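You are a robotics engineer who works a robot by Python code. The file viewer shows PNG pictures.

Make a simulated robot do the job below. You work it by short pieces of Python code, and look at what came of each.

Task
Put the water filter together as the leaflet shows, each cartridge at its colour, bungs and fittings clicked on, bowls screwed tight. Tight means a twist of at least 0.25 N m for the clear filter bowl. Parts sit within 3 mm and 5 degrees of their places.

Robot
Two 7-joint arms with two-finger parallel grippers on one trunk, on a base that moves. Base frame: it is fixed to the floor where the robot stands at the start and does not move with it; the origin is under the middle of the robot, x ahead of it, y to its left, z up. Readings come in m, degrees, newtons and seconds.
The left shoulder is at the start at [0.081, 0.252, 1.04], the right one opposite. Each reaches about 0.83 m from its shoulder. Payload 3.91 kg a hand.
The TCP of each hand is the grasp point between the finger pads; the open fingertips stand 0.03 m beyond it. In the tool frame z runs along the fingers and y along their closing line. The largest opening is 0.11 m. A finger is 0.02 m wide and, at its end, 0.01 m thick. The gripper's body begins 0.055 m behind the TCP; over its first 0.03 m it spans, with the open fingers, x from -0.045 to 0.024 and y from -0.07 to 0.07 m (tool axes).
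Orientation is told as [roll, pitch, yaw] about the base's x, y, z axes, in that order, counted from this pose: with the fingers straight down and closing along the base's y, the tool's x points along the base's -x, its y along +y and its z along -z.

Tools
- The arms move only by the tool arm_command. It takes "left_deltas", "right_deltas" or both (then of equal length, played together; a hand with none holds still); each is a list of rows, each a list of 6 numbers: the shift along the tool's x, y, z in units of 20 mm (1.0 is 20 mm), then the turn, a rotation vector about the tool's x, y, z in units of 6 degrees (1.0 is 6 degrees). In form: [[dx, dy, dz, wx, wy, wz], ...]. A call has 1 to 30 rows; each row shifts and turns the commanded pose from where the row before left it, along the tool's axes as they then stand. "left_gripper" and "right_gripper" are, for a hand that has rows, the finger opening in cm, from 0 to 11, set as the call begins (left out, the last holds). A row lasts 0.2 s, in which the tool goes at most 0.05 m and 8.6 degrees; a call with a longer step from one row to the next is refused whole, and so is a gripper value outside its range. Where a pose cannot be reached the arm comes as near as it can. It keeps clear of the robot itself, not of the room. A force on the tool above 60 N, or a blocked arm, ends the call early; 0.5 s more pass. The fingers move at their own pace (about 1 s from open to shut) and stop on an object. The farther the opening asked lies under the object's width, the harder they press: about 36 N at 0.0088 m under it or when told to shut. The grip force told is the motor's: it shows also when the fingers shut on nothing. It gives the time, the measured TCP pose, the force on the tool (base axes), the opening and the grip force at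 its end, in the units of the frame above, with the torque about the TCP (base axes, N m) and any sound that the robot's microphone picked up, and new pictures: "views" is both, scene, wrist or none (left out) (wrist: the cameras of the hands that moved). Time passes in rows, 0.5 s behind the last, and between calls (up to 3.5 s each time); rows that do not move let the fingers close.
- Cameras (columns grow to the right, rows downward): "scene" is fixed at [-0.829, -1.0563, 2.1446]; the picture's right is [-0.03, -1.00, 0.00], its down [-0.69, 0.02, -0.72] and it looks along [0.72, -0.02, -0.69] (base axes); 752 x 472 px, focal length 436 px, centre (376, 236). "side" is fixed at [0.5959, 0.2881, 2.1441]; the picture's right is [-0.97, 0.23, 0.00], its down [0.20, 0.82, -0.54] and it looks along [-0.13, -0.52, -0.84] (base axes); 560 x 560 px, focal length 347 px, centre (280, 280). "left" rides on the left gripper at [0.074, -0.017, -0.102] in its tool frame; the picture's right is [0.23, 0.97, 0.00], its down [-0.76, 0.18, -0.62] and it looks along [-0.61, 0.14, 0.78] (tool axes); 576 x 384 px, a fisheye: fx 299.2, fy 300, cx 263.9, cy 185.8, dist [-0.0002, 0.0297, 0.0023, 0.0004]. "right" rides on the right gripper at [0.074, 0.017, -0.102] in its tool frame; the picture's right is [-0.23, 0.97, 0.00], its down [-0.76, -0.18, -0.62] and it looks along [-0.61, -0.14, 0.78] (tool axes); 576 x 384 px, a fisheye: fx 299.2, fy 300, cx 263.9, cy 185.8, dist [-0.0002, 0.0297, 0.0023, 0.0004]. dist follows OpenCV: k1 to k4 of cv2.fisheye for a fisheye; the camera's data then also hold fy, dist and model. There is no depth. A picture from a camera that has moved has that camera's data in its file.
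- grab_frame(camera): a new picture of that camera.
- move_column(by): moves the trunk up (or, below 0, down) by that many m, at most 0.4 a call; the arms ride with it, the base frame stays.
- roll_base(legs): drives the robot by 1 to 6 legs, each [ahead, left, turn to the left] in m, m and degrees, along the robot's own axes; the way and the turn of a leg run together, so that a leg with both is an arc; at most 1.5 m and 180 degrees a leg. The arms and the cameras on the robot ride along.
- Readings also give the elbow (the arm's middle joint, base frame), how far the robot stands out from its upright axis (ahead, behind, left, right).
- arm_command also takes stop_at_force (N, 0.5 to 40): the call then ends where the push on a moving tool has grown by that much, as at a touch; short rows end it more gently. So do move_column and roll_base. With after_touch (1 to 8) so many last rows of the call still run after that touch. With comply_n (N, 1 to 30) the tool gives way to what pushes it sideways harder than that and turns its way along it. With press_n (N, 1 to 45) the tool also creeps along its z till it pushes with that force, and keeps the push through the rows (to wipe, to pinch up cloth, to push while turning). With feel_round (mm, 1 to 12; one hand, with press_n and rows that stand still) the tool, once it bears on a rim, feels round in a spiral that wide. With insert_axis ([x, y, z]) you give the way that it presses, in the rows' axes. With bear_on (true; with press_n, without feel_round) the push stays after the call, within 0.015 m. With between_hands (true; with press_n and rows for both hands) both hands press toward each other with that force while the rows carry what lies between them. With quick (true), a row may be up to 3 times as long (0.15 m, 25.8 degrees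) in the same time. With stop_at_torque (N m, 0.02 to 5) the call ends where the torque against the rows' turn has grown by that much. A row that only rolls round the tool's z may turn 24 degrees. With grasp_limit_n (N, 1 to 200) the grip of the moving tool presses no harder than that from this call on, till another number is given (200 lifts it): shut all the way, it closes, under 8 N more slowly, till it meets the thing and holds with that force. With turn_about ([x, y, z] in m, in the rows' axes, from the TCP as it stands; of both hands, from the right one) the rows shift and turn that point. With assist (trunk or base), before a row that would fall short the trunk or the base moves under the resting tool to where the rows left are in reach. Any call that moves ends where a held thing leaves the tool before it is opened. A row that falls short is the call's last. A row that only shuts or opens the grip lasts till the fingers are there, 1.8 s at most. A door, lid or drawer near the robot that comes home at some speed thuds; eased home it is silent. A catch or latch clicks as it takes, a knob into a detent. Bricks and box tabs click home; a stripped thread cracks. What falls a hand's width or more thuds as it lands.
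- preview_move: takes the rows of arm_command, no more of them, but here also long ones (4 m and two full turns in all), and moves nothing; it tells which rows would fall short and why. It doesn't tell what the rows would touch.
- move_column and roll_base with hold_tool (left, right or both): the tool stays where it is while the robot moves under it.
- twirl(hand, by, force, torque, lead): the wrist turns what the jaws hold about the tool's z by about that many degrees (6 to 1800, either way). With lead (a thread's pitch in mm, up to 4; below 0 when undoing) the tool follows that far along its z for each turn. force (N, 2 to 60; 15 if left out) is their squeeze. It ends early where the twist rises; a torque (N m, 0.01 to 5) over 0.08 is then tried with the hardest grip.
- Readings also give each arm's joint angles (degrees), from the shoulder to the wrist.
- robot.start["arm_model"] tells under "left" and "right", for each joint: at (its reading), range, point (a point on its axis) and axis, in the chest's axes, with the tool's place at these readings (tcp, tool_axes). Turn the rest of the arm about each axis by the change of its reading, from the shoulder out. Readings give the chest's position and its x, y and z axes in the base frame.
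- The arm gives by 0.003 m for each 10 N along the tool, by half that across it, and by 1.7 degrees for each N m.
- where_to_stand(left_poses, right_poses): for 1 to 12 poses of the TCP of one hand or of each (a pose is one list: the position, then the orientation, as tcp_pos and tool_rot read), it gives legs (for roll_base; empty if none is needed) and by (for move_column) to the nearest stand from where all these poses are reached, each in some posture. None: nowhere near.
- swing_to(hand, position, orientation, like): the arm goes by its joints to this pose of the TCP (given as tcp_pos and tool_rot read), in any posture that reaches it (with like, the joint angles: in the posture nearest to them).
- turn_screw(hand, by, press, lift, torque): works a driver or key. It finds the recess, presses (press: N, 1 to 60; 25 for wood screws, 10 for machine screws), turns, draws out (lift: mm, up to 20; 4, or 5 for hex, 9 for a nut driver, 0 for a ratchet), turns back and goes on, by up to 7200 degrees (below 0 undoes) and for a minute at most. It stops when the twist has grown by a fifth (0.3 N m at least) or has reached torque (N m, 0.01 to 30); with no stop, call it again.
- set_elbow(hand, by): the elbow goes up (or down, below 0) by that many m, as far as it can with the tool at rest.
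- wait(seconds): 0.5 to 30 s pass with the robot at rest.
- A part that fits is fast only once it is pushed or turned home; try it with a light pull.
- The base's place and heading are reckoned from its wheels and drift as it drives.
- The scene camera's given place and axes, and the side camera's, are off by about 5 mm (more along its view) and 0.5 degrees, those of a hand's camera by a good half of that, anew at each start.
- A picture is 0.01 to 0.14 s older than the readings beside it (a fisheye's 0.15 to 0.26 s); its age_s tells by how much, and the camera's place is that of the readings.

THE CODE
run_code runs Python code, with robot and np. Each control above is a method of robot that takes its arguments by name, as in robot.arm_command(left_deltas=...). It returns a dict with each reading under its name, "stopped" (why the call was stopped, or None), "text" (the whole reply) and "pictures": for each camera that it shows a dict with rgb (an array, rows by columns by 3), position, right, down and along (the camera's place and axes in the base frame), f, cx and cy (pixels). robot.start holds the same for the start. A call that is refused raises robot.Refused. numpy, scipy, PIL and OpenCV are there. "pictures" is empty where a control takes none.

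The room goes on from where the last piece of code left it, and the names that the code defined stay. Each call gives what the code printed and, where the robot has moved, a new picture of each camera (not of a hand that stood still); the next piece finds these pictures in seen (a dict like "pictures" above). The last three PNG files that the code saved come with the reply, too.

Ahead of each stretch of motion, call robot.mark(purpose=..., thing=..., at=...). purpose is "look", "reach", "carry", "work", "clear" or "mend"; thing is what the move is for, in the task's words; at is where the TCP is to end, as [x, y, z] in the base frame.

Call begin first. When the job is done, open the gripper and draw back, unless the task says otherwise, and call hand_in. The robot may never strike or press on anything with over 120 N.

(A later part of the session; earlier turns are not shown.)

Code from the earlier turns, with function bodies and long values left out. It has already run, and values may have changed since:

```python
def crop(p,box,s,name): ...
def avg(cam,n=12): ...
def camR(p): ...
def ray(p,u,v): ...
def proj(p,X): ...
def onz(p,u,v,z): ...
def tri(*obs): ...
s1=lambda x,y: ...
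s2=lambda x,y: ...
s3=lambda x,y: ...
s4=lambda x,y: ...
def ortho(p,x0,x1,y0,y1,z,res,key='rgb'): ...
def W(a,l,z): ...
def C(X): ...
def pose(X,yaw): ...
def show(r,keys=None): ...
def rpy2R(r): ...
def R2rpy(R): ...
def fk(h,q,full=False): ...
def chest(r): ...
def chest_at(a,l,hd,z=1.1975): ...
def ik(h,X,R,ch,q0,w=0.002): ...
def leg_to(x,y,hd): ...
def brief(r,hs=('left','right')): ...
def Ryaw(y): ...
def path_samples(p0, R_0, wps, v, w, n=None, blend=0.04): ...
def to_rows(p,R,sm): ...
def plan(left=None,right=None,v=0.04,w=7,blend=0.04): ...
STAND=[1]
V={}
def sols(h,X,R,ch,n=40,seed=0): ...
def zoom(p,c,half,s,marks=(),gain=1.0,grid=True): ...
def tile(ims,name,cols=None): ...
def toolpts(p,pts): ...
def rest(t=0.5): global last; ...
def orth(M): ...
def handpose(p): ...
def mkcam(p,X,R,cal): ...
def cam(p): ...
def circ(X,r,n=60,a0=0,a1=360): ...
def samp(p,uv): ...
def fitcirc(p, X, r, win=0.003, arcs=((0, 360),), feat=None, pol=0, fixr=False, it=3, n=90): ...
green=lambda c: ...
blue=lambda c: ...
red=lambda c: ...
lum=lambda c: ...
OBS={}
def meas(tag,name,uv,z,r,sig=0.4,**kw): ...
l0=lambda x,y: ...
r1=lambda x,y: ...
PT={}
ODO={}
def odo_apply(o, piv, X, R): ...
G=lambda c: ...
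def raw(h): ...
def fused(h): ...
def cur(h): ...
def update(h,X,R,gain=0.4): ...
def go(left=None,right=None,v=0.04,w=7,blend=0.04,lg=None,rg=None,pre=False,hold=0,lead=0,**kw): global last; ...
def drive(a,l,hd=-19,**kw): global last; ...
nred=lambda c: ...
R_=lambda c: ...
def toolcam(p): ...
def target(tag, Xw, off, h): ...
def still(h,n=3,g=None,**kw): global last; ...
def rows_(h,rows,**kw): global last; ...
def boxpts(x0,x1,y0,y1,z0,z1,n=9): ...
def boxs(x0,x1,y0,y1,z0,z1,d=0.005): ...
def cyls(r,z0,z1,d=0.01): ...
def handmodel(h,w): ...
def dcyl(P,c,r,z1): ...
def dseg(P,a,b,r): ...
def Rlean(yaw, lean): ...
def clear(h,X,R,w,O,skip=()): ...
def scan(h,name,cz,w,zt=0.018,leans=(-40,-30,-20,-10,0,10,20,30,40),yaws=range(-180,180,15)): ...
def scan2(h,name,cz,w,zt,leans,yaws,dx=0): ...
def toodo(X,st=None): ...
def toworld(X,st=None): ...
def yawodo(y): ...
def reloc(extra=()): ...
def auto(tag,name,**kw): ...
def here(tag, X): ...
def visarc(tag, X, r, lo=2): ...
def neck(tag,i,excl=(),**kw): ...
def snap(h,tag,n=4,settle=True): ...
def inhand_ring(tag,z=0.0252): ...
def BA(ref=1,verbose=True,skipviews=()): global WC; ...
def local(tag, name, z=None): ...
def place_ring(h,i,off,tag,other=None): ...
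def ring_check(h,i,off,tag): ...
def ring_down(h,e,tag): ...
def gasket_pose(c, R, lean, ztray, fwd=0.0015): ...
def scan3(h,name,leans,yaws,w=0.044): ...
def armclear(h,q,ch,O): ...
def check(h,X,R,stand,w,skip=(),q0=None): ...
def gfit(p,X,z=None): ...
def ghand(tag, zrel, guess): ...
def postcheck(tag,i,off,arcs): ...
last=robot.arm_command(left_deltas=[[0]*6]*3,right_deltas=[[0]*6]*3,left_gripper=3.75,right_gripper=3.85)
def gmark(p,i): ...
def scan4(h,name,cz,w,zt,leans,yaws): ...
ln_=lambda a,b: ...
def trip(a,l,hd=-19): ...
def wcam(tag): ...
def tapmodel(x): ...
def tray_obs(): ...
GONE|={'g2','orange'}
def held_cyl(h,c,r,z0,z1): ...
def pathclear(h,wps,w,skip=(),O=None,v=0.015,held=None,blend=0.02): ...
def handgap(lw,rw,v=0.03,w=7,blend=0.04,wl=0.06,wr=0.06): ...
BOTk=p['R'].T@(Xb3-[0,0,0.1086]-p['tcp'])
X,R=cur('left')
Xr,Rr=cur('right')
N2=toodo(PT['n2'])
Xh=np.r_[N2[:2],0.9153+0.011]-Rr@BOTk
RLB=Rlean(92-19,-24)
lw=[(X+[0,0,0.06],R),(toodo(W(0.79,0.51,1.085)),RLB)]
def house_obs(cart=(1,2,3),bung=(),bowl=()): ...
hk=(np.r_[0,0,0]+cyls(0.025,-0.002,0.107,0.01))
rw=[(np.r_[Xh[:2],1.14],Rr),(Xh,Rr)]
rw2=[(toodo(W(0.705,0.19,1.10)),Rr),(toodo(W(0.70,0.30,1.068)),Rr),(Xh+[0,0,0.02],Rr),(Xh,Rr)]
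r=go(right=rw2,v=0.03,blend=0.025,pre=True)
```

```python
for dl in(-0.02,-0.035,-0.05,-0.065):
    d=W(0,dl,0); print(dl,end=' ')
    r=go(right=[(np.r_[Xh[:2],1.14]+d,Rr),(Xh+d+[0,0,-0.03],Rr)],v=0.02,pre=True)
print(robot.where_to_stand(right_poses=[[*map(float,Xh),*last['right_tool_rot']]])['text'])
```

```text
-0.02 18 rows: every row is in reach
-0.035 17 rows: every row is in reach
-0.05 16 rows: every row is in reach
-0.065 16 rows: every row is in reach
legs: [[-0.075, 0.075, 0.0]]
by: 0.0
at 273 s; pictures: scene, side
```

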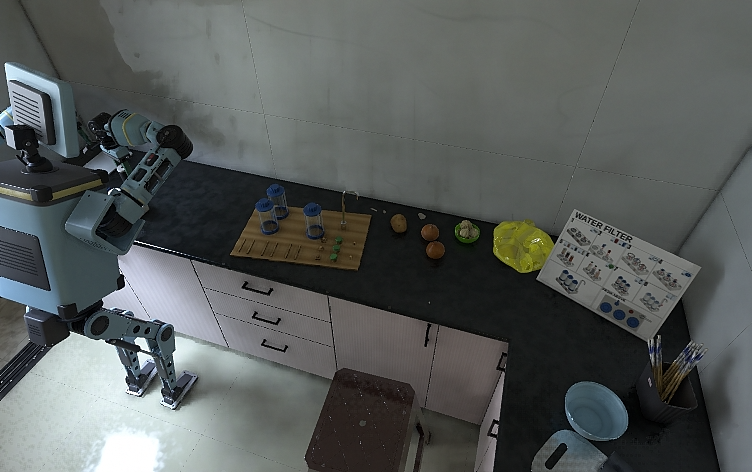

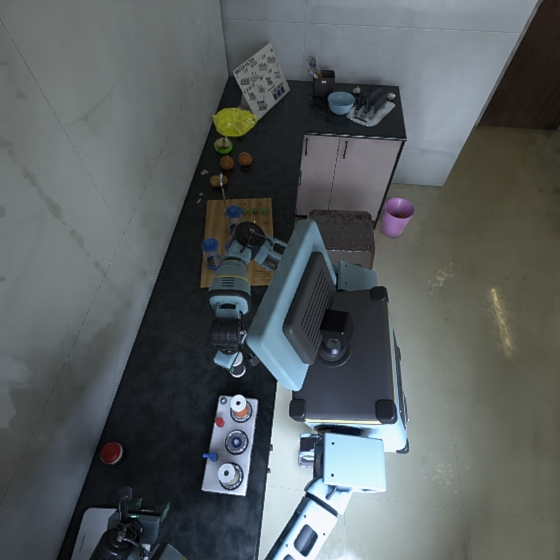

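```python
robot.mark(purpose='carry',thing='black cartridge',at=[float(x) for x in Xh])
trip(0.275,0.162)
Xr,Rr=cur('right'); N2=toodo(PT['n2']); Xh=np.r_[N2[:2],0.9153+0.014]-Rr@BOTk
rw=[(np.r_[Xh[:2],1.14],Rr),(Xh,Rr)]
print(pathclear('right',rw,0.05,O=house_obs((1,3)),held=hk,blend=0.03,skip=('n2',)))
r=go(right=rw,v=0.028,blend=0.03,pre=True)
if 'every row' in r['text']:
    r=go(right=rw,v=0.028,blend=0.03)
    p=snap('right','R50'); B=p['tcp']+p['R']@BOTk; N=toodo(PT['n2'])
    tile([zoom(p,(264,70),(60,50),8,marks=[proj(p,circ(N,0.0283)),proj(p,circ(B,0.0244))])],'b.png')
```

```text
leg [-0.007  0.04   0.309]
t 274.6 stopped: None base [0.2994, 0.0585, -17.3] chest z 1.1997
  left C [0.7616 0.5589 1.0855] rot [0.0, 24.0, 73.6] F [0.7, -0.6, -0.9] T [-0.03, 0.0, 0.04] w 0.0644 gf 0.0 q [113.7, 64.9, -83.2, 84.9, -67.2, 90.6, -67.0]
  right C [0.6185 0.1569 1.1401] rot [-0.2, -0.3, -33.9] F [-0.1, 0.3, -0.8] T [-0.01, -0.01, 0.01] w 0.0483 gf 36.0 q [131.8, 16.7, -87.3, 110.6, -68.0, 91.1, -68.9]
  * stops so far 1
predicted ODO [ 0.009   0.002  -0.0229]
((0.0363, 'c1'), (0.0269, 'c3'))
11 rows: every row is in reach
t 278.3 stopped: None base [0.2994, 0.0587, -17.3] chest z 1.199
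  right C [0.6063 0.3126 1.037 ] rot [-0.2, -0.3, -33.9] F [1.2, -0.3, -1.0] T [0.02, 0.0, -0.03] w 0.0483 gf 35.7 q [124.7, -11.0, -96.7, 88.7, -76.1, 81.4, -65.6]
  * right joints allow a turn about the tool's z of [100.0, -100.0]
  * stops so far 1
  err right [-0.6 -0.2  0.6] mm [ 0.   -0.02 -0.01]
at 279 s; pictures: scene, right, left, side, b.png
```

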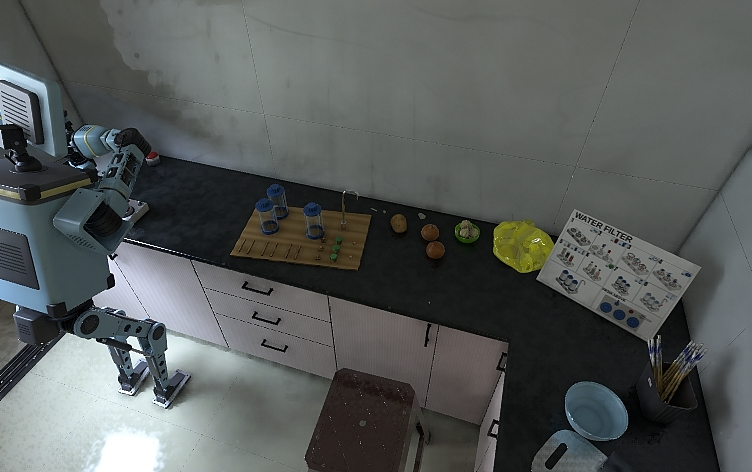

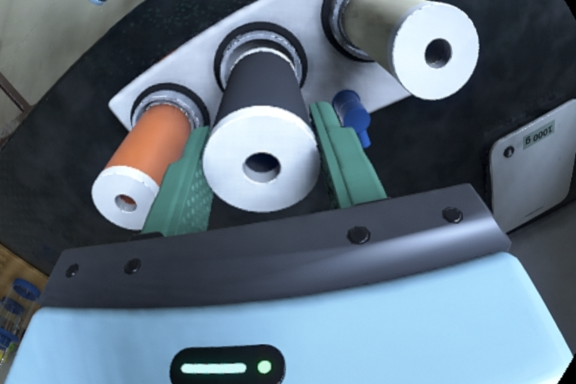

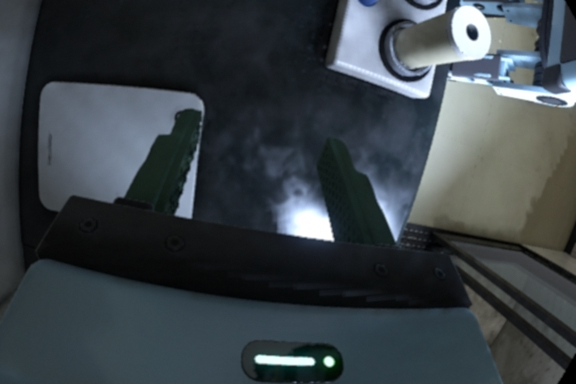

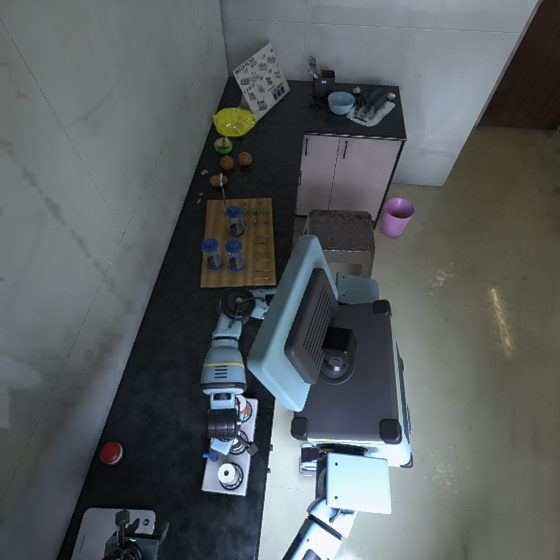

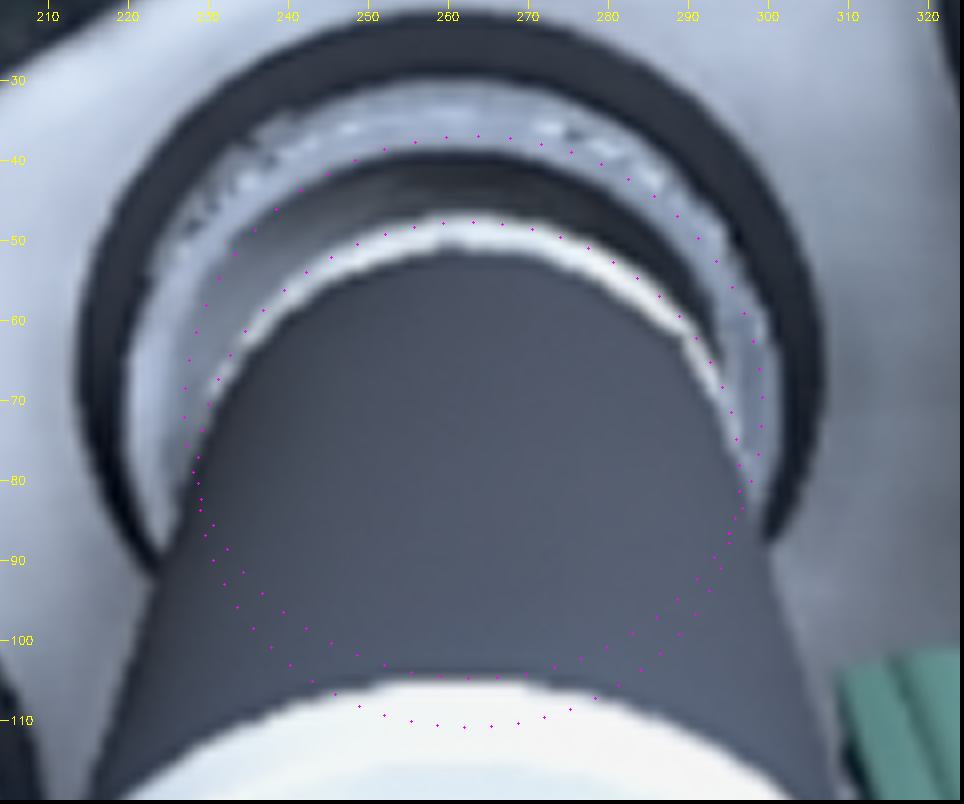

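```python
f1=fitcirc(p,N,0.0283,win=0.003,feat=lum,pol=1,arcs=((90,240),),fixr=True)
f2=fitcirc(p,f1['X'],0.032,win=0.002,feat=lum,pol=-1,arcs=((75,115),(215,255)),fixr=True)
f3=fitcirc(p,np.r_[f1['X'][:2],0.895],0.0386,win=0.003,feat=lum,pol=1,arcs=((75,255),))
fb=fitcirc(p,B,0.0244,win=0.002,feat=lum,pol=-1,arcs=((105,225),),fixr=True)
for f in(f1,f2,f3,fb): print((C(f['X']-B)*1000).round(1),round(f['r'],4),round(f['med'],2),f['n'])
tile([zoom(p,(264,70),(60,50),8,marks=[f1['pts'],f2['pts'],f3['pts'],fb['pts']])],'b.png')
```

```text
[  0.1  -2.  -21. ] 0.0283 0.09 37
[ -0.5  -1.5 -21. ] 0.032 0.21 20
[ -1.   -1.9 -34. ] 0.0386 0.09 45
[-0.4  0.1  0. ] 0.0244 0.1 28
at 279 s; pictures: b.png
```

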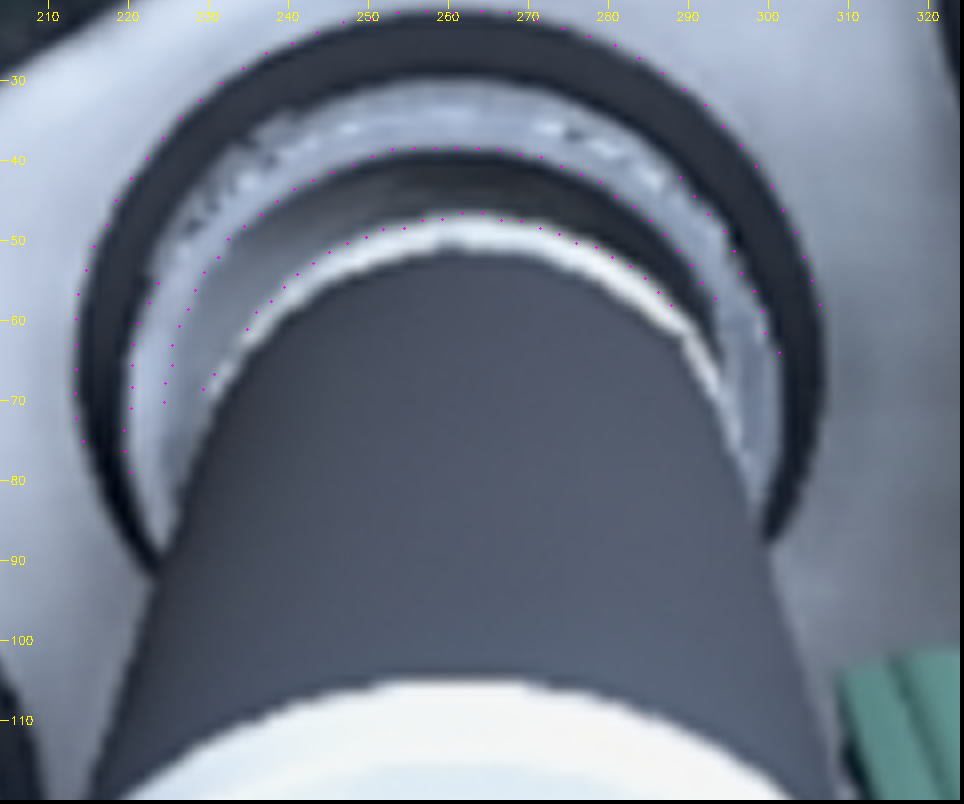

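```python
OBS['R50','n2']=(*f1['uv'],0.5); reloc()
X,R=cur('right'); X1=X+W(0.0002,-0.002,-0.007); X2=X1+[0,0,-0.030]
robot.mark(purpose='carry',thing='black cartridge',at=[float(x) for x in X2+[0,0,0.004]])
r=go(right=[(X1,R),(X2,R)],v=0.003,blend=0.002,stop_at_force=5)
p=snap('right','R51'); print(C(p['tcp']+p['R']@BOTk))
ims=[]
for i in(1,3):
    Xt=toodo(np.r_[PT['n%d'%i][:2],1.005]); f=fitcirc(p,Xt,0.0075,win=0.004,feat=lum,pol=1); f=fitcirc(p,f['X'],0.0244,win=0.003,feat=lum,pol=-1)
    print(i,(C(f['X']-Xt)*1000).round(1),f['r'],f['med']); ims.append(zoom(p,f['uv'],(60,60),4,marks=[f['pts']]))
tile(ims,'b.png')
```

```text
ODO 13 [ 0.01    0.004  -0.0227] res [('R50', 'n2', [0.0, -0.0])]
t 282.1 stopped: stopped in row 14 (right hand): the force on the tool changed by as much as was asked; the commanded pose now lies on the row's line, as far along as the tool got base [0.2995, 0.0587, -17.3] chest z 1.199
  right C [0.6064 0.3098 1.0038] rot [-0.2, -0.3, -33.9] F [-0.7, -0.6, 0.8] T [-0.04, 0.02, -0.01] w 0.0483 gf 36.0 q [121.9, -11.1, -99.6, 89.5, -79.0, 78.8, -64.8]
  * right joints allow a turn about the tool's z of [120.0, -100.0]
  * stops so far 1
  * stopped in row 14 (right hand) the force on the tool changed by as much as was asked; the commanded pose now lies on the row's line, as far along as the tool got
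  err right [-0.5  0.2  4.7] mm [-0.04  0.04 -0.  ]
[0.6069 0.3106 0.8972]
1 [0.2 1.3 0. ] 0.02459420019741305 0.09209429970837013
3 [ 1.9 -0.7  0. ] 0.025542804464930034 0.23874353393134146
at 283 s; pictures: scene, right, side, b.png
```

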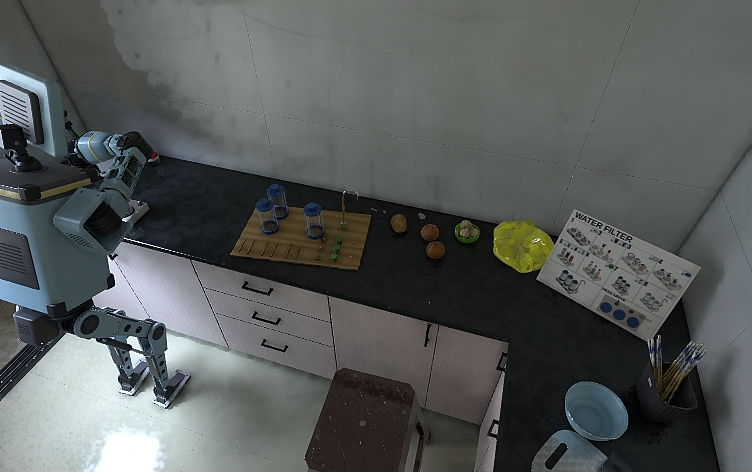

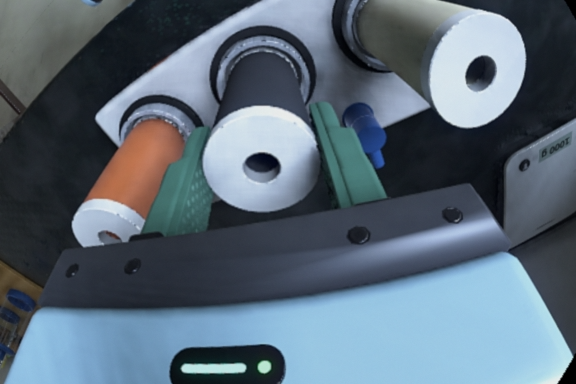

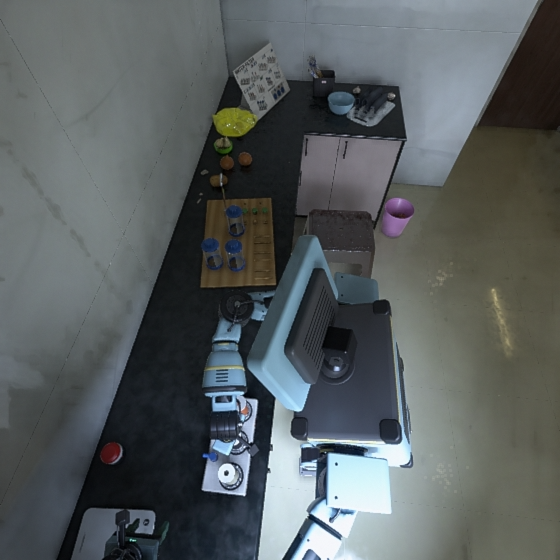

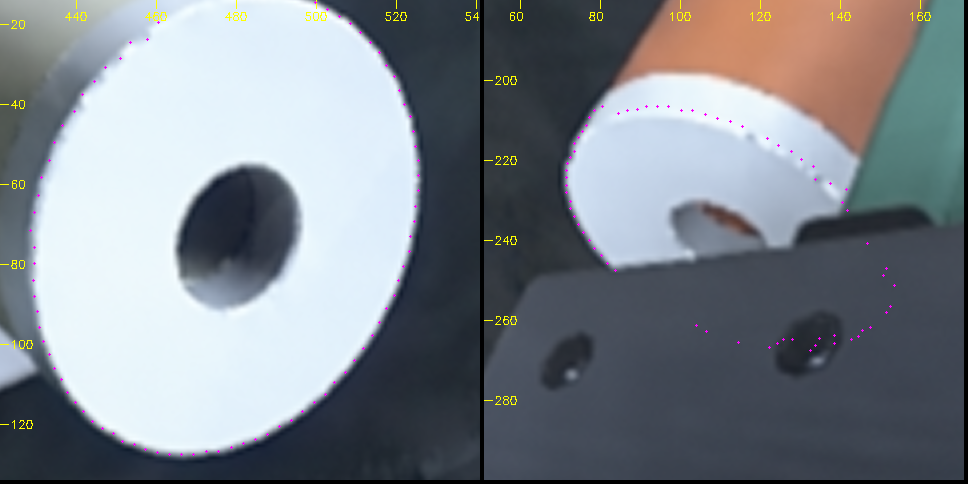

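```python
X,R=cur('right')
Xh=toodo(W(0.695,-0.085,1.078))
rw=[(X+[0,0,0.065],R),(Xh,R)]
print(pathclear('right',rw,0.064,O=house_obs((1,3)),blend=0.03))
r=go(right=rw,v=0.035,blend=0.03,pre=True)
if 'every row' in r['text']:
    robot.mark(purpose='clear',thing='black cartridge',at=[float(x) for x in Xh])
    r=go(right=rw,rg=6.2,lead=2,v=0.035,blend=0.03)
    robot.mark(purpose='reach',thing='green bung',at=[float(x) for x in toodo(np.r_[PT['b2'][:2],0.905])])
    trip(0.275,-0.49)
    p=snap('right','R52')
    tile([zoom(p,(288,110),(200,110),3,marks=[proj(p,circ(toodo(PT[k]),0.0138,20)) for k in('b1','b2','b3')],gain=1.3)],'b.png')
```

```text
((0.0242, 'c1'), None)
15 rows: every row is in reach
t 286.7 stopped: None base [0.2995, 0.0587, -17.3] chest z 1.202
  right C [ 0.693  -0.0835  1.0777] rot [-0.1, -0.3, -33.9] F [0.0, 0.7, 0.1] T [0.0, 0.02, -0.03] w 0.0625 gf 0.1 q [127.2, 55.4, -97.2, 117.7, -78.7, 91.5, -101.6]
  * right joints allow a turn about the tool's z of [280.0, -70.0]
  * stops so far 1
  err right [ 0.8 -0.8 -0.3] mm [ 0.1  -0.03  0.  ]
leg [ 0.001 -0.65  -0.401]
t 296.7 stopped: stopped in leg 1: the robot was blocked (the scanner: something stands in the base's way); the commanded pose is now the measured one base [0.1137, -0.5335, -17.5] chest z 1.2012
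  left C [ 0.7795 -0.069   1.0855] rot [0.0, 24.0, 73.7] F [-0.9, 0.4, 0.7] T [-0.02, 0.0, 0.01] w 0.0644 gf 0.0 q [113.5, 64.9, -83.4, 84.8, -67.2, 90.5, -67.1]
  right C [ 0.711  -0.7132  1.0784] rot [-0.1, -0.4, -33.8] F [0.5, 0.6, 0.3] T [0.05, -0.03, 0.02] w 0.0625 gf 0.1 q [127.2, 55.4, -97.2, 117.8, -78.7, 91.6, -101.5]
  * stops so far 2
  * stopped in leg 1 the robot was blocked (the scanner: something stands in the base's way); the commanded pose is now the measured one
predicted ODO [-0.0034  0.0084 -0.0227]
at 298 s; pictures: scene, right, left, side, b.png
```

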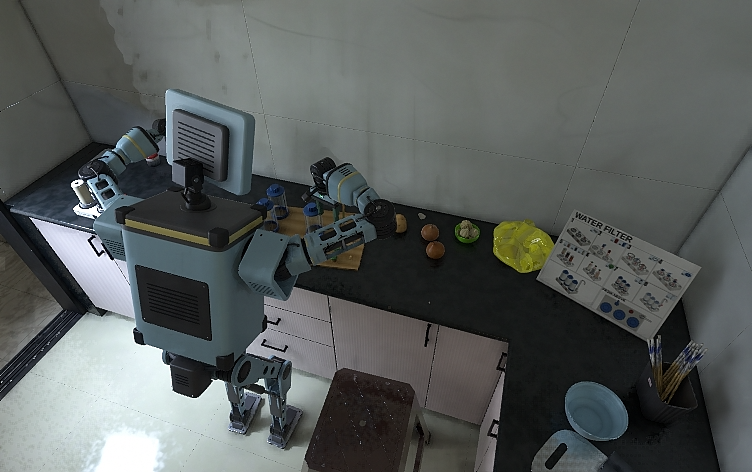

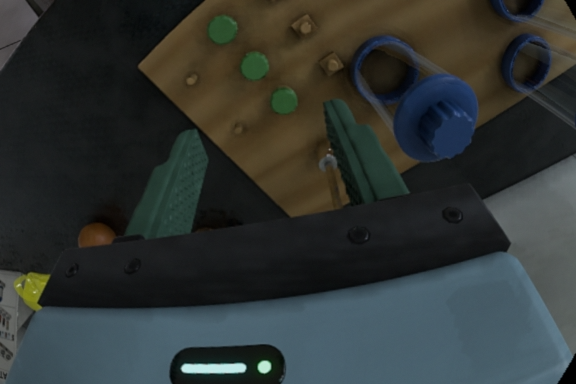

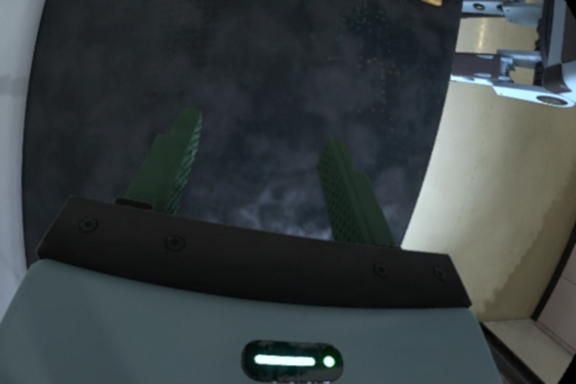

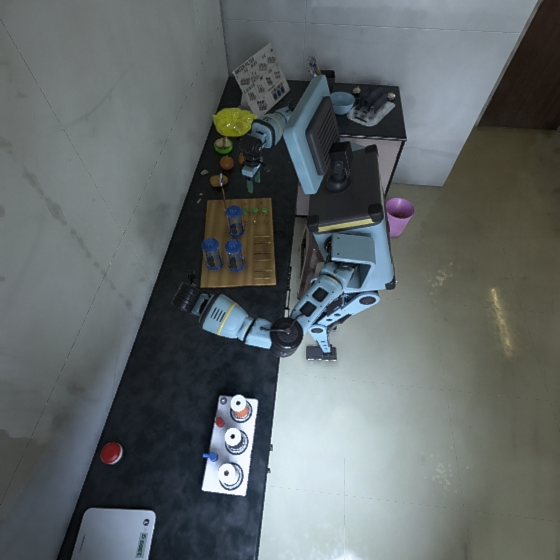

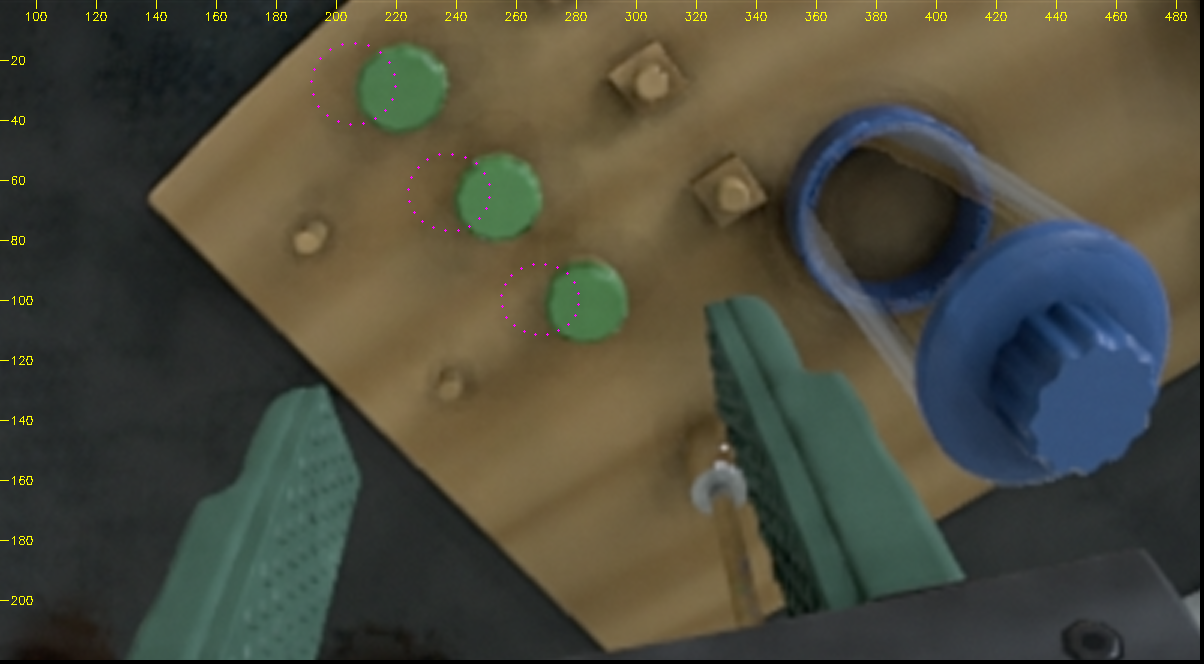

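```python
reloc([('R52','b1',222,29),('R52','b2',254,65.5),('R52','b3',283.5,100)])
ims=[auto('R52',k) for k in('b1','b2','b3')]; reloc()
bs=C(toworld(np.r_[last['robot x, y, heading'][:2],0])); hd=last['robot x, y, heading'][2]+np.degrees(ODO[STAND[0]][2]); print(bs,hd)
GONE.add('b2')
for ln in(-18,-24):
    R=Rlean(92-19,ln); Xq=np.r_[PT['b1'][:2],0.877]-R[:,2]*0.028
    check('left',Xq,R,(bs[0],bs[1],hd),0.045,skip=('b1',))
GONE.discard('b2')
check('right',np.r_[PT['b2'][:2],0.905],Ryaw(-34),(bs[0],bs[1],hd),0.044,skip=('b2',))
p=cam('R49'); 
tile(ims,'b.png')
print([ (t,V[t]['stand']) for t in V if t[0]=='R'][:60])
```

```text
ODO 14 [-0.0148 -0.0001 -0.0271] res [('R52', 'b1', [0.1, -0.5]), ('R52', 'b2', [-0.2, -0.3]), ('R52', 'b3', [-0.0, 1.0])]
R52 b1 C [ 0.6715 -0.7358  0.8817] r 0.0140 med 0.39 n 90
R52 b2 C [ 0.7196 -0.7269  0.8817] r 0.0146 med 0.34 n 89
R52 b3 C [ 0.7697 -0.7175  0.8817] r 0.0142 med 0.47 n 90
ODO 14 [-0.0112  0.0027 -0.0368] res [('R52', 'b1', [-0.0, -0.1]), ('R52', 'b2', [0.1, 0.2]), ('R52', 'b3', [-0.1, -0.1])]
[ 0.2697 -0.4685  0.    ] -19.60662974120895
left (np.float64(0.26967803717335603), np.float64(-0.4684914836819943), np.float64(-19.60662974120895)) q [  93.  -23.  -90.   63. -107.   71.   -2.] err 0.0008 0.2 margin 0 hand (0.0442, 'bowl3') arm (0.064, 'bowl3')
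left (np.float64(0.26967803717335603), np.float64(-0.4684914836819943), np.float64(-19.60662974120895)) q [  85.  -19.  -82.   68. -117.   71.   -3.] err 0.0000 0.0 margin 4 hand (0.0388, 'bowl3') arm (0.056, 'bowl3')
right (np.float64(0.26967803717335603), np.float64(-0.4684914836819943), np.float64(-19.60662974120895)) q [  97.   57.  -90.  115. -102.   83. -107.] err 0.0000 0.0 margin 29 hand (0.0203, 'b1') arm (0.111, 'tap')
[('R0', 1), ('R1', 1), ('R2', 1), ('R3', 1), ('R4', 1), ('R5', 2), ('R6', 2), ('R7', 2), ('R8', 2), ('R9', 2), ('R10', 3), ('R11', 3), ('R12', 3), ('R13', 3), ('R14', 4), ('R15', 4), ('R16', 4), ('R17', 4), ('R18', 4), ('R19', 4), ('R20', 5), ('R21', 5), ('R22', 5), ('R23', 6), ('R24', 6), ('R25', 6), ('R26', 6), ('R27', 7), ('R28', 7), ('R29', 7), ('R30', 7), ('R31', 7), ('R32', 8), ('R33', 8), ('R34', 8), ('R35', 8), ('R36', 8), ('R37', 9), ('R38', 9), ('R39', 9), ('R40', 9), ('R41', 9), ('R42', 10), ('R43', 10), ('R44', 10), ('R45', 10), ('R46', 11), ('R47', 11), ('R48', 11), ('R49', 11), ('R50', 13), ('R51', 13), ('R52', 14)]
at 298 s; pictures: b.png
```

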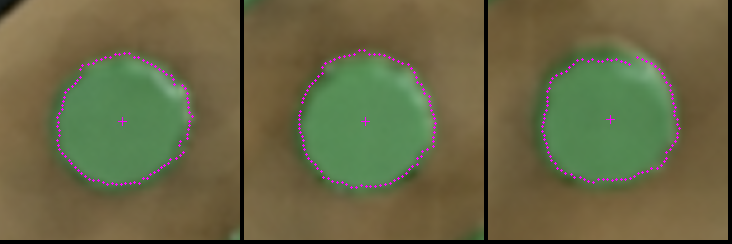

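```python
Xb=local('R52','b2'); RB=Ryaw(-34)
rw=[(np.r_[Xb[:2],1.0],RB),(np.r_[Xb[:2],0.928],RB)]
print(pathclear('right',rw,0.062,skip=('b2',)))
robot.mark(purpose='reach',thing='green bung',at=[float(x) for x in np.r_[Xb[:2],0.906]])
r=go(right=rw,v=0.03,rg=4.4)
p=snap('right','R53')
tile([zoom(p,(262,100),(110,100),4.5,marks=[proj(p,circ(toodo(PT[k]),0.0138,20)) for k in('b1','b2','b3')],gain=1.5)],'b.png')
```

```text
((0.0255, 'b1'), None)
t 299.5 stopped: None base [0.1137, -0.5335, -17.5] chest z 1.201
  right C [ 0.7182 -0.7263  0.9271] rot [-0.1, -0.4, -33.8] F [0.7, 0.4, -0.3] T [0.03, 0.01, -0.01] w 0.044 gf 0.1 q [111.7, 55.9, -105.5, 115.9, -96.0, 76.8, -102.8]
  * right joints allow a turn about the tool's z of [270.0, -70.0]
  * stops so far 2
  err right [-0.8  0.1 -1. ] mm [-0.28 -0.15  0.19]
at 300 s; pictures: scene, right, side, b.png
```

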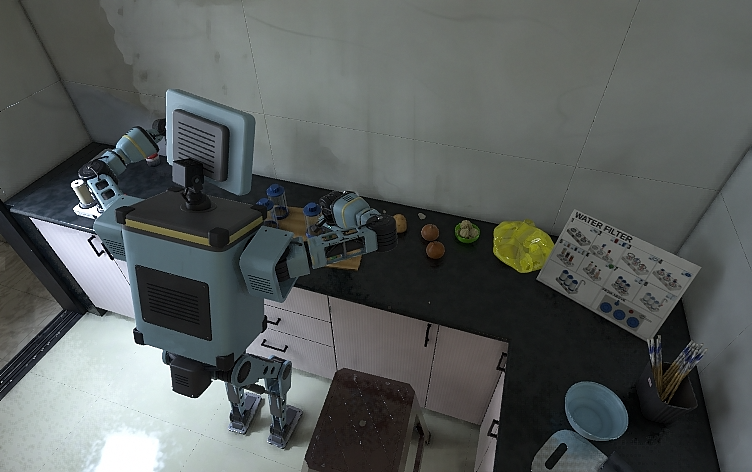

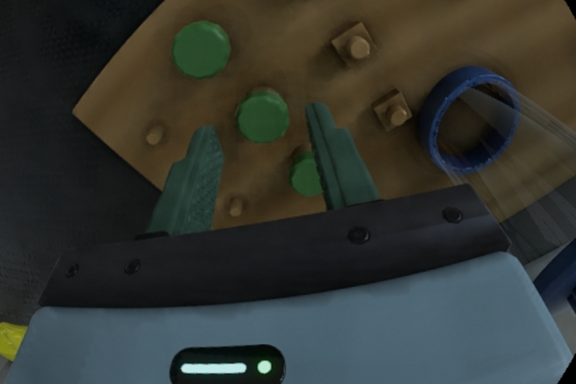

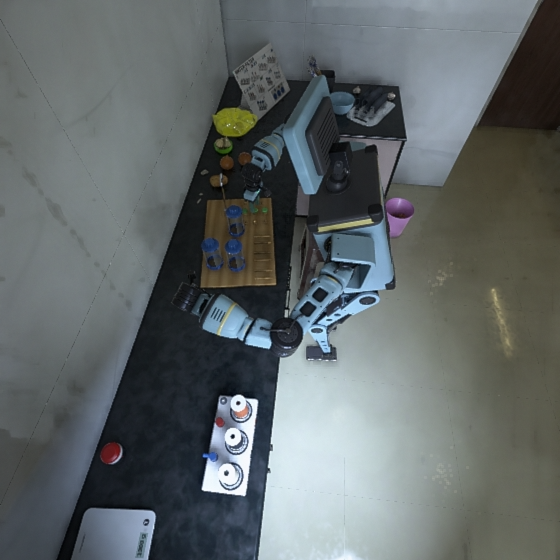

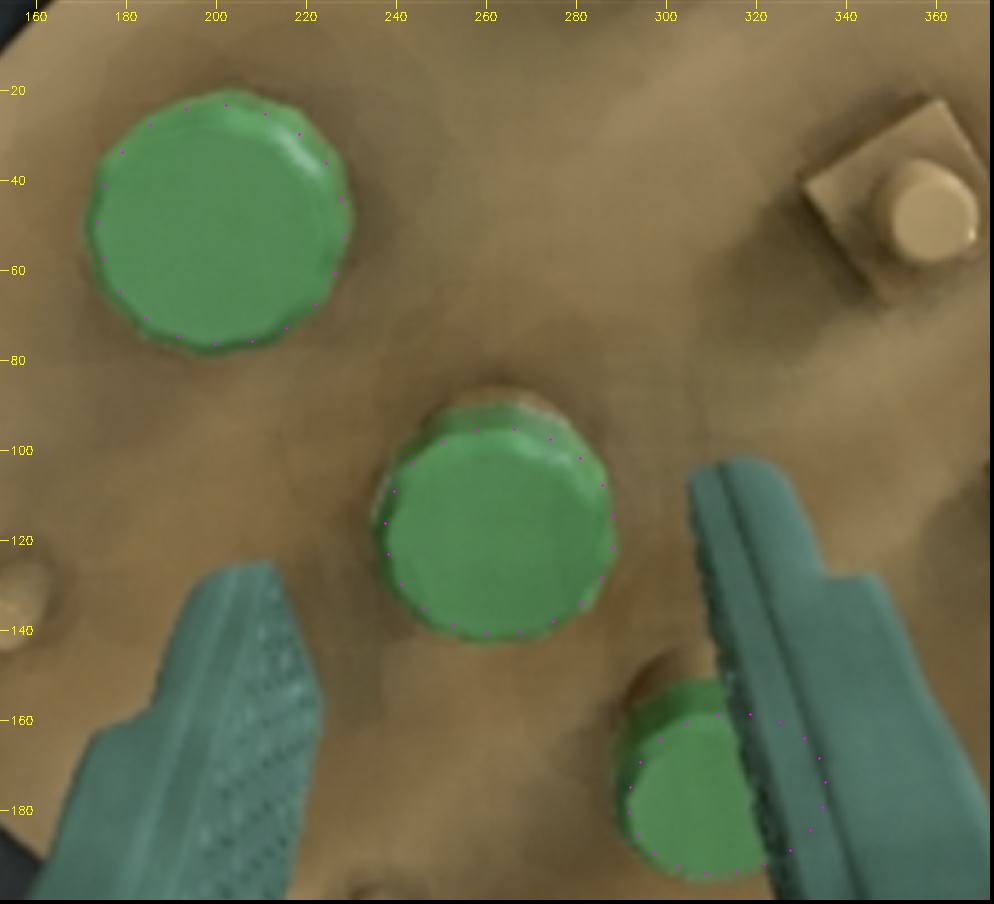

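```python
p=cam('R53')
Xb=toodo(PT['b2']); 
gr=lambda c:(c[...,1]-c[...,0])
ff=fitcirc(p,np.r_[Xb[:2],0.8807],0.0147,win=0.002,feat=gr,pol=-1,arcs=((-115,85),)); print('far',(C(ff['X']-Xb)*1000).round(1),ff['r'],ff['med'])
for z in(0.876,0.874,0.872,0.870):
    fn=fitcirc(p,np.r_[ff['X'][:2],z],ff['r'],win=0.003,feat=gr,pol=-1,arcs=((95,235),),fixr=True); print(z,(C(fn['X']-ff['X'])*1000).round(1),fn['med'])
f1=fitcirc(p,toodo(PT['b1']),0.0147,win=0.002,feat=gr,pol=-1); print('b1',(C(f1['X']-toodo(PT['b1']))*1000).round(1),f1['r'])
print('in tool',(p['R'].T@(ff['X']-p['tcp'])*1000).round(1))
tile([zoom(p,(262,116),(40,40),10,marks=[ff['pts'],fn['pts']],gain=1.5)],'b.png')
```

```text
far [ 0.9 -1.  -1. ] 0.01447305904502578 0.1167624850088615
0.876 [-1.4  0.7 -4.7] 0.19407470292832385
0.874 [-0.7  0.4 -6.7] 0.19701012587291372
0.872 [-0.1  0.1 -8.7] 0.2201287949318599
0.87 [  0.5  -0.3 -10.7] 0.18202271687210897
b1 [-0.2 -0.4  0. ] 0.014802906990125639
in tool [-2.3 -0.5 46.6]
at 300 s; pictures: b.png
```

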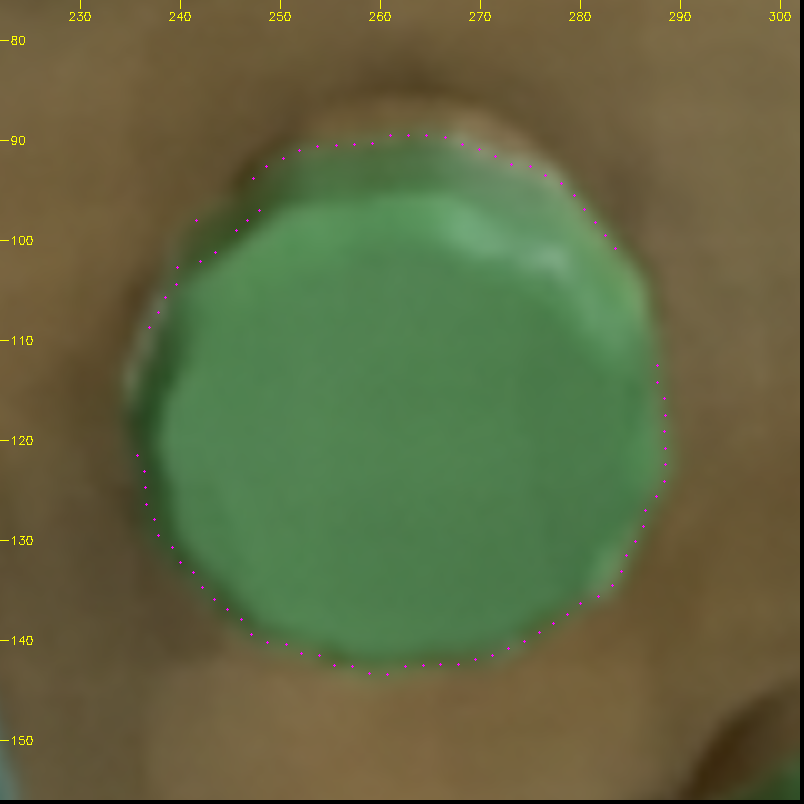

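```python
X,R=cur('right'); d=R@np.array([-0.0019,-0.0004,0]); Xg=X+d; Xg[2]=X[2]-(p['tcp'][2]-0.9045)
r=go(right=[(Xg,R)],v=0.008)
still('right',1,g=0)
p=snap('right','R54'); print(p['tcp'][2])
ff=fitcirc(p,np.r_[p['tcp'][:2],0.8802],0.0145,win=0.002,feat=lum,pol=-1,arcs=((-65,35),),fixr=True); print('in tool',(p['R'].T@(ff['X']-p['tcp'])*1000).round(1),ff['med'])
tile([zoom(p,(262,135),(60,55),7,marks=[proj(p,circ(np.r_[p['tcp'][:2],0.8802],0.0145,30)),proj(p,circ(np.r_[p['tcp'][:2],0.872],0.0145,30))],gain=1.5)],'b.png')
```

```text
t 301.4 stopped: None base [0.1137, -0.5335, -17.5] chest z 1.201
  right C [ 0.7208 -0.7267  0.9036] rot [-0.1, -0.4, -33.8] F [0.1, -0.9, 0.4] T [0.0, -0.02, -0.03] w 0.044 gf 0.0 q [109.0, 55.2, -106.3, 114.3, -98.5, 74.5, -103.0]
  * right joints allow a turn about the tool's z of [270.0, -70.0]
  * stops so far 2
  err right [ 0.4  0.5 -1.3] mm [-0.16 -0.13  0.15]
t 302.1 stopped: None base [0.1137, -0.5335, -17.5] chest z 1.201
  right C [ 0.7205 -0.7267  0.9034] rot [0.1, -0.1, -33.6] F [-0.7, 0.3, -0.1] T [0.0, 0.02, -0.01] w 0.0285 gf 36.0 q [108.9, 55.3, -106.2, 114.3, -98.2, 74.3, -103.3]
  * left_mean force [-0.09, -0.03, -0.19]
  * right_mean force [0.04, 0.11, -0.28]
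  * right joints allow a turn about the tool's z of [270.0, -70.0]
  * stops so far 2
0.9036794744812006
in tool [ 1.1 -0.4 23.5] 0.24678991677352935
at 303 s; pictures: scene, right, side, b.png
```

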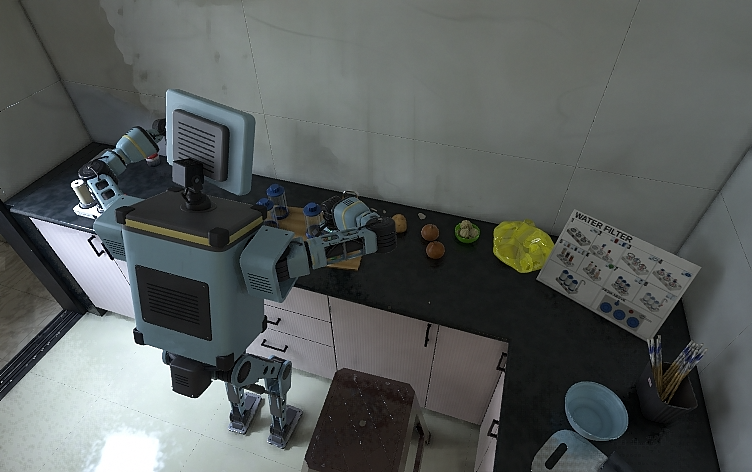

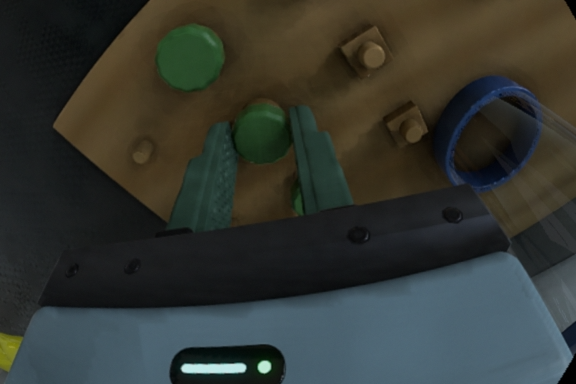

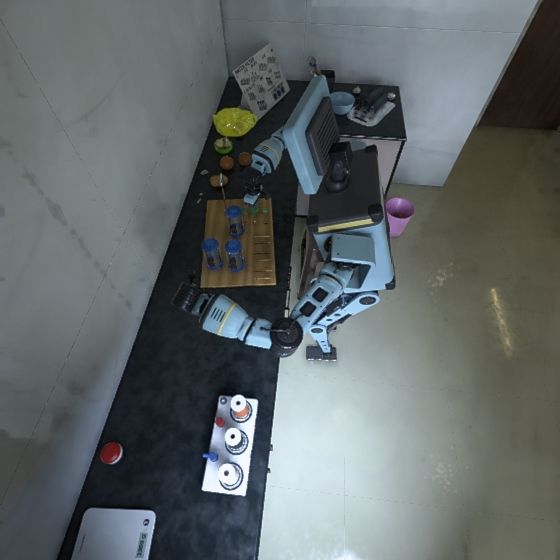

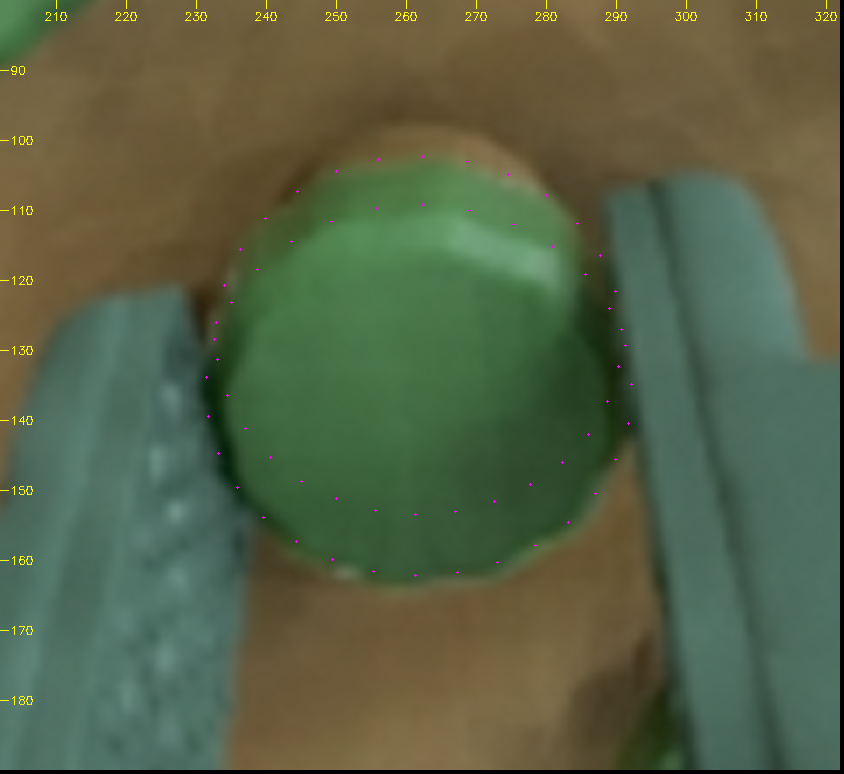

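```python
BUNGr=np.array([-0.0003,-0.0002,0.0235])
GONE.add('b2')
X,R=cur('right')
rw=[(X+[0,0,0.06],R),(toodo(W(0.70,-0.95,1.07)),R)]
Xb1=local('R53','b1') if ('R53','b1') in OBS else toodo(PT['b1'])
for ln in(-24,-28):
    RL=Rlean(92-19,ln); Xg=np.r_[Xb1[:2],0.877]-RL@np.array([-0.004,0,0.028])
    lw=[(np.r_[Xg[:2],1.07]+W(0,0.12,0),RL),(Xg+[0,0,0.10],RL),(Xg,RL)]
    print(ln,pathclear('left',lw,0.045,skip=('b1',)),min(handgap(lw,rw,v=0.04,wl=0.045,wr=0.03)))
    r=go(left=lw,right=rw,v=0.04,pre=True)
```

```text
-24 ((0.0283, 'bowl1'), None) 0.065
22 rows: left hand would fall short: row 19 (row 19: the arm would meet the robot's body; short by 0.008 m and 0.0 degrees; no clear posture reaches the last pose from here; it does with the base -0.071 m ahead and -0.071 to the left; it does with the tool turned by [-26.0, -12.0, 9.0] degrees about the base axes; with assist the robot looks for a place from which the rows are in reach)
-28 ((0.0285, 'bowl1'), None) 0.075
22 rows: every row is in reach
at 303 s; pictures: scene, side
```

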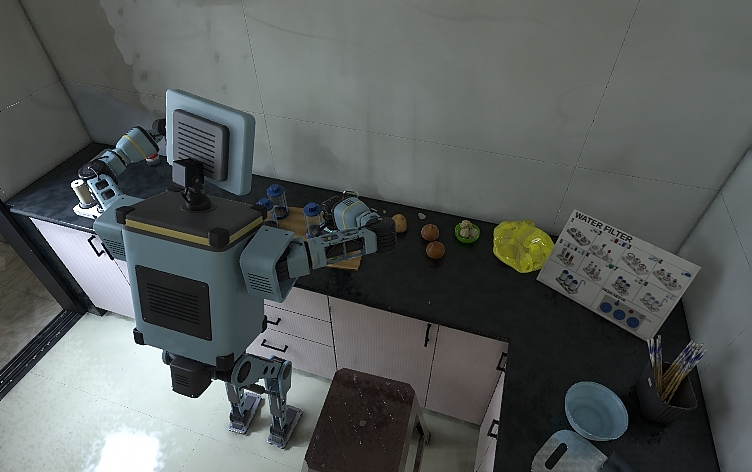

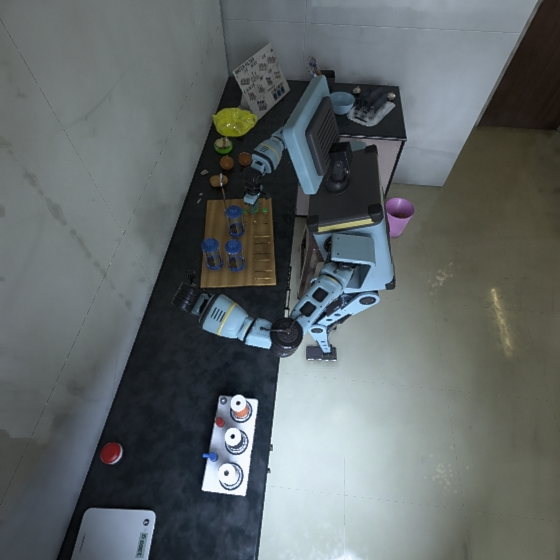

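```python
for yw,ln in((92,-28),(85,-28),(98,-28),(90,-30)):
    RL=Rlean(yw-19,ln); Xg=np.r_[Xb1[:2],0.877]-RL@np.array([-0.0066,0,0.0279])+W(0,-0.008,0)
    lw=[(np.r_[Xg[:2],1.07]+W(0,0.14,0),RL),(Xg+W(0,0.015,0.08),RL),(Xg+[0,0,0.035],RL),(Xg,RL)]
    print(yw,ln,pathclear('left',lw,0.045,skip=('b1',)),min(handgap(lw,rw,v=0.04,wl=0.045,wr=0.03)),end=' ')
    r=go(left=lw,right=rw,v=0.04,pre=True)
    check('left',toworld(Xg),RL,(bs[0],bs[1],hd),0.045,skip=('b1',))
```

```text
92 -28 ((0.0283, 'bowl1'), None) 0.084 21 rows: left hand would fall short: row 21 (row 21: the arm would meet the robot's body; short by 0.016 m and 0.0 degrees; no clear posture reaches the last pose from here; it does with the base -0.071 m ahead and -0.071 to the left; it does with the tool turned by [-26.0, -12.0, 10.0] degrees about the base axes; with assist the robot looks for a place from which the rows are in reach)
left (np.float64(0.26967803717335603), np.float64(-0.4684914836819943), np.float64(-19.60662974120895)) q [  83.  -20.  -81.   68. -120.   69.   -4.] err 0.0000 0.0 margin 3 hand (0.0425, 'bowl3') arm (0.054, 'bowl3')
85 -28 ((0.0283, 'bowl1'), None) 0.08 21 rows: left hand would fall short: row 20 (row 20: the arm would meet the robot's body; short by 0.012 m and 0.0 degrees; no clear posture reaches the last pose from here; it does with the base -0.071 m ahead and -0.071 to the left; it does with the tool turned by [-27.0, -8.0, 10.0] degrees about the base axes; with assist the robot looks for a place from which the rows are in reach)
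left (np.float64(0.26967803717335603), np.float64(-0.4684914836819943), np.float64(-19.60662974120895)) q [  87.  -20.  -84.   65. -110.   65.  -12.] err 0.0000 0.0 margin 3 hand (0.038, 'bowl3') arm (0.047, 'bowl3')
98 -28 ((0.0283, 'bowl1'), None) 0.088 21 rows: every row is in reach
left (np.float64(0.26967803717335603), np.float64(-0.4684914836819943), np.float64(-19.60662974120895)) q [  80.  -20.  -78.   70. -127.   72.    2.] err 0.0000 0.0 margin 3 hand (0.049, 'bowl3') arm (0.06, 'bowl1')
90 -30 ((0.0284, 'bowl1'), None) 0.088 21 rows: every row is in reach
left (np.float64(0.26967803717335603), np.float64(-0.4684914836819943), np.float64(-19.60662974120895)) q [  82.  -18.  -80.   69. -119.   67.   -7.] err 0.0000 0.0 margin 5 hand (0.039, 'bowl3') arm (0.049, 'bowl3')
at 303 s; pictures: scene, side
```

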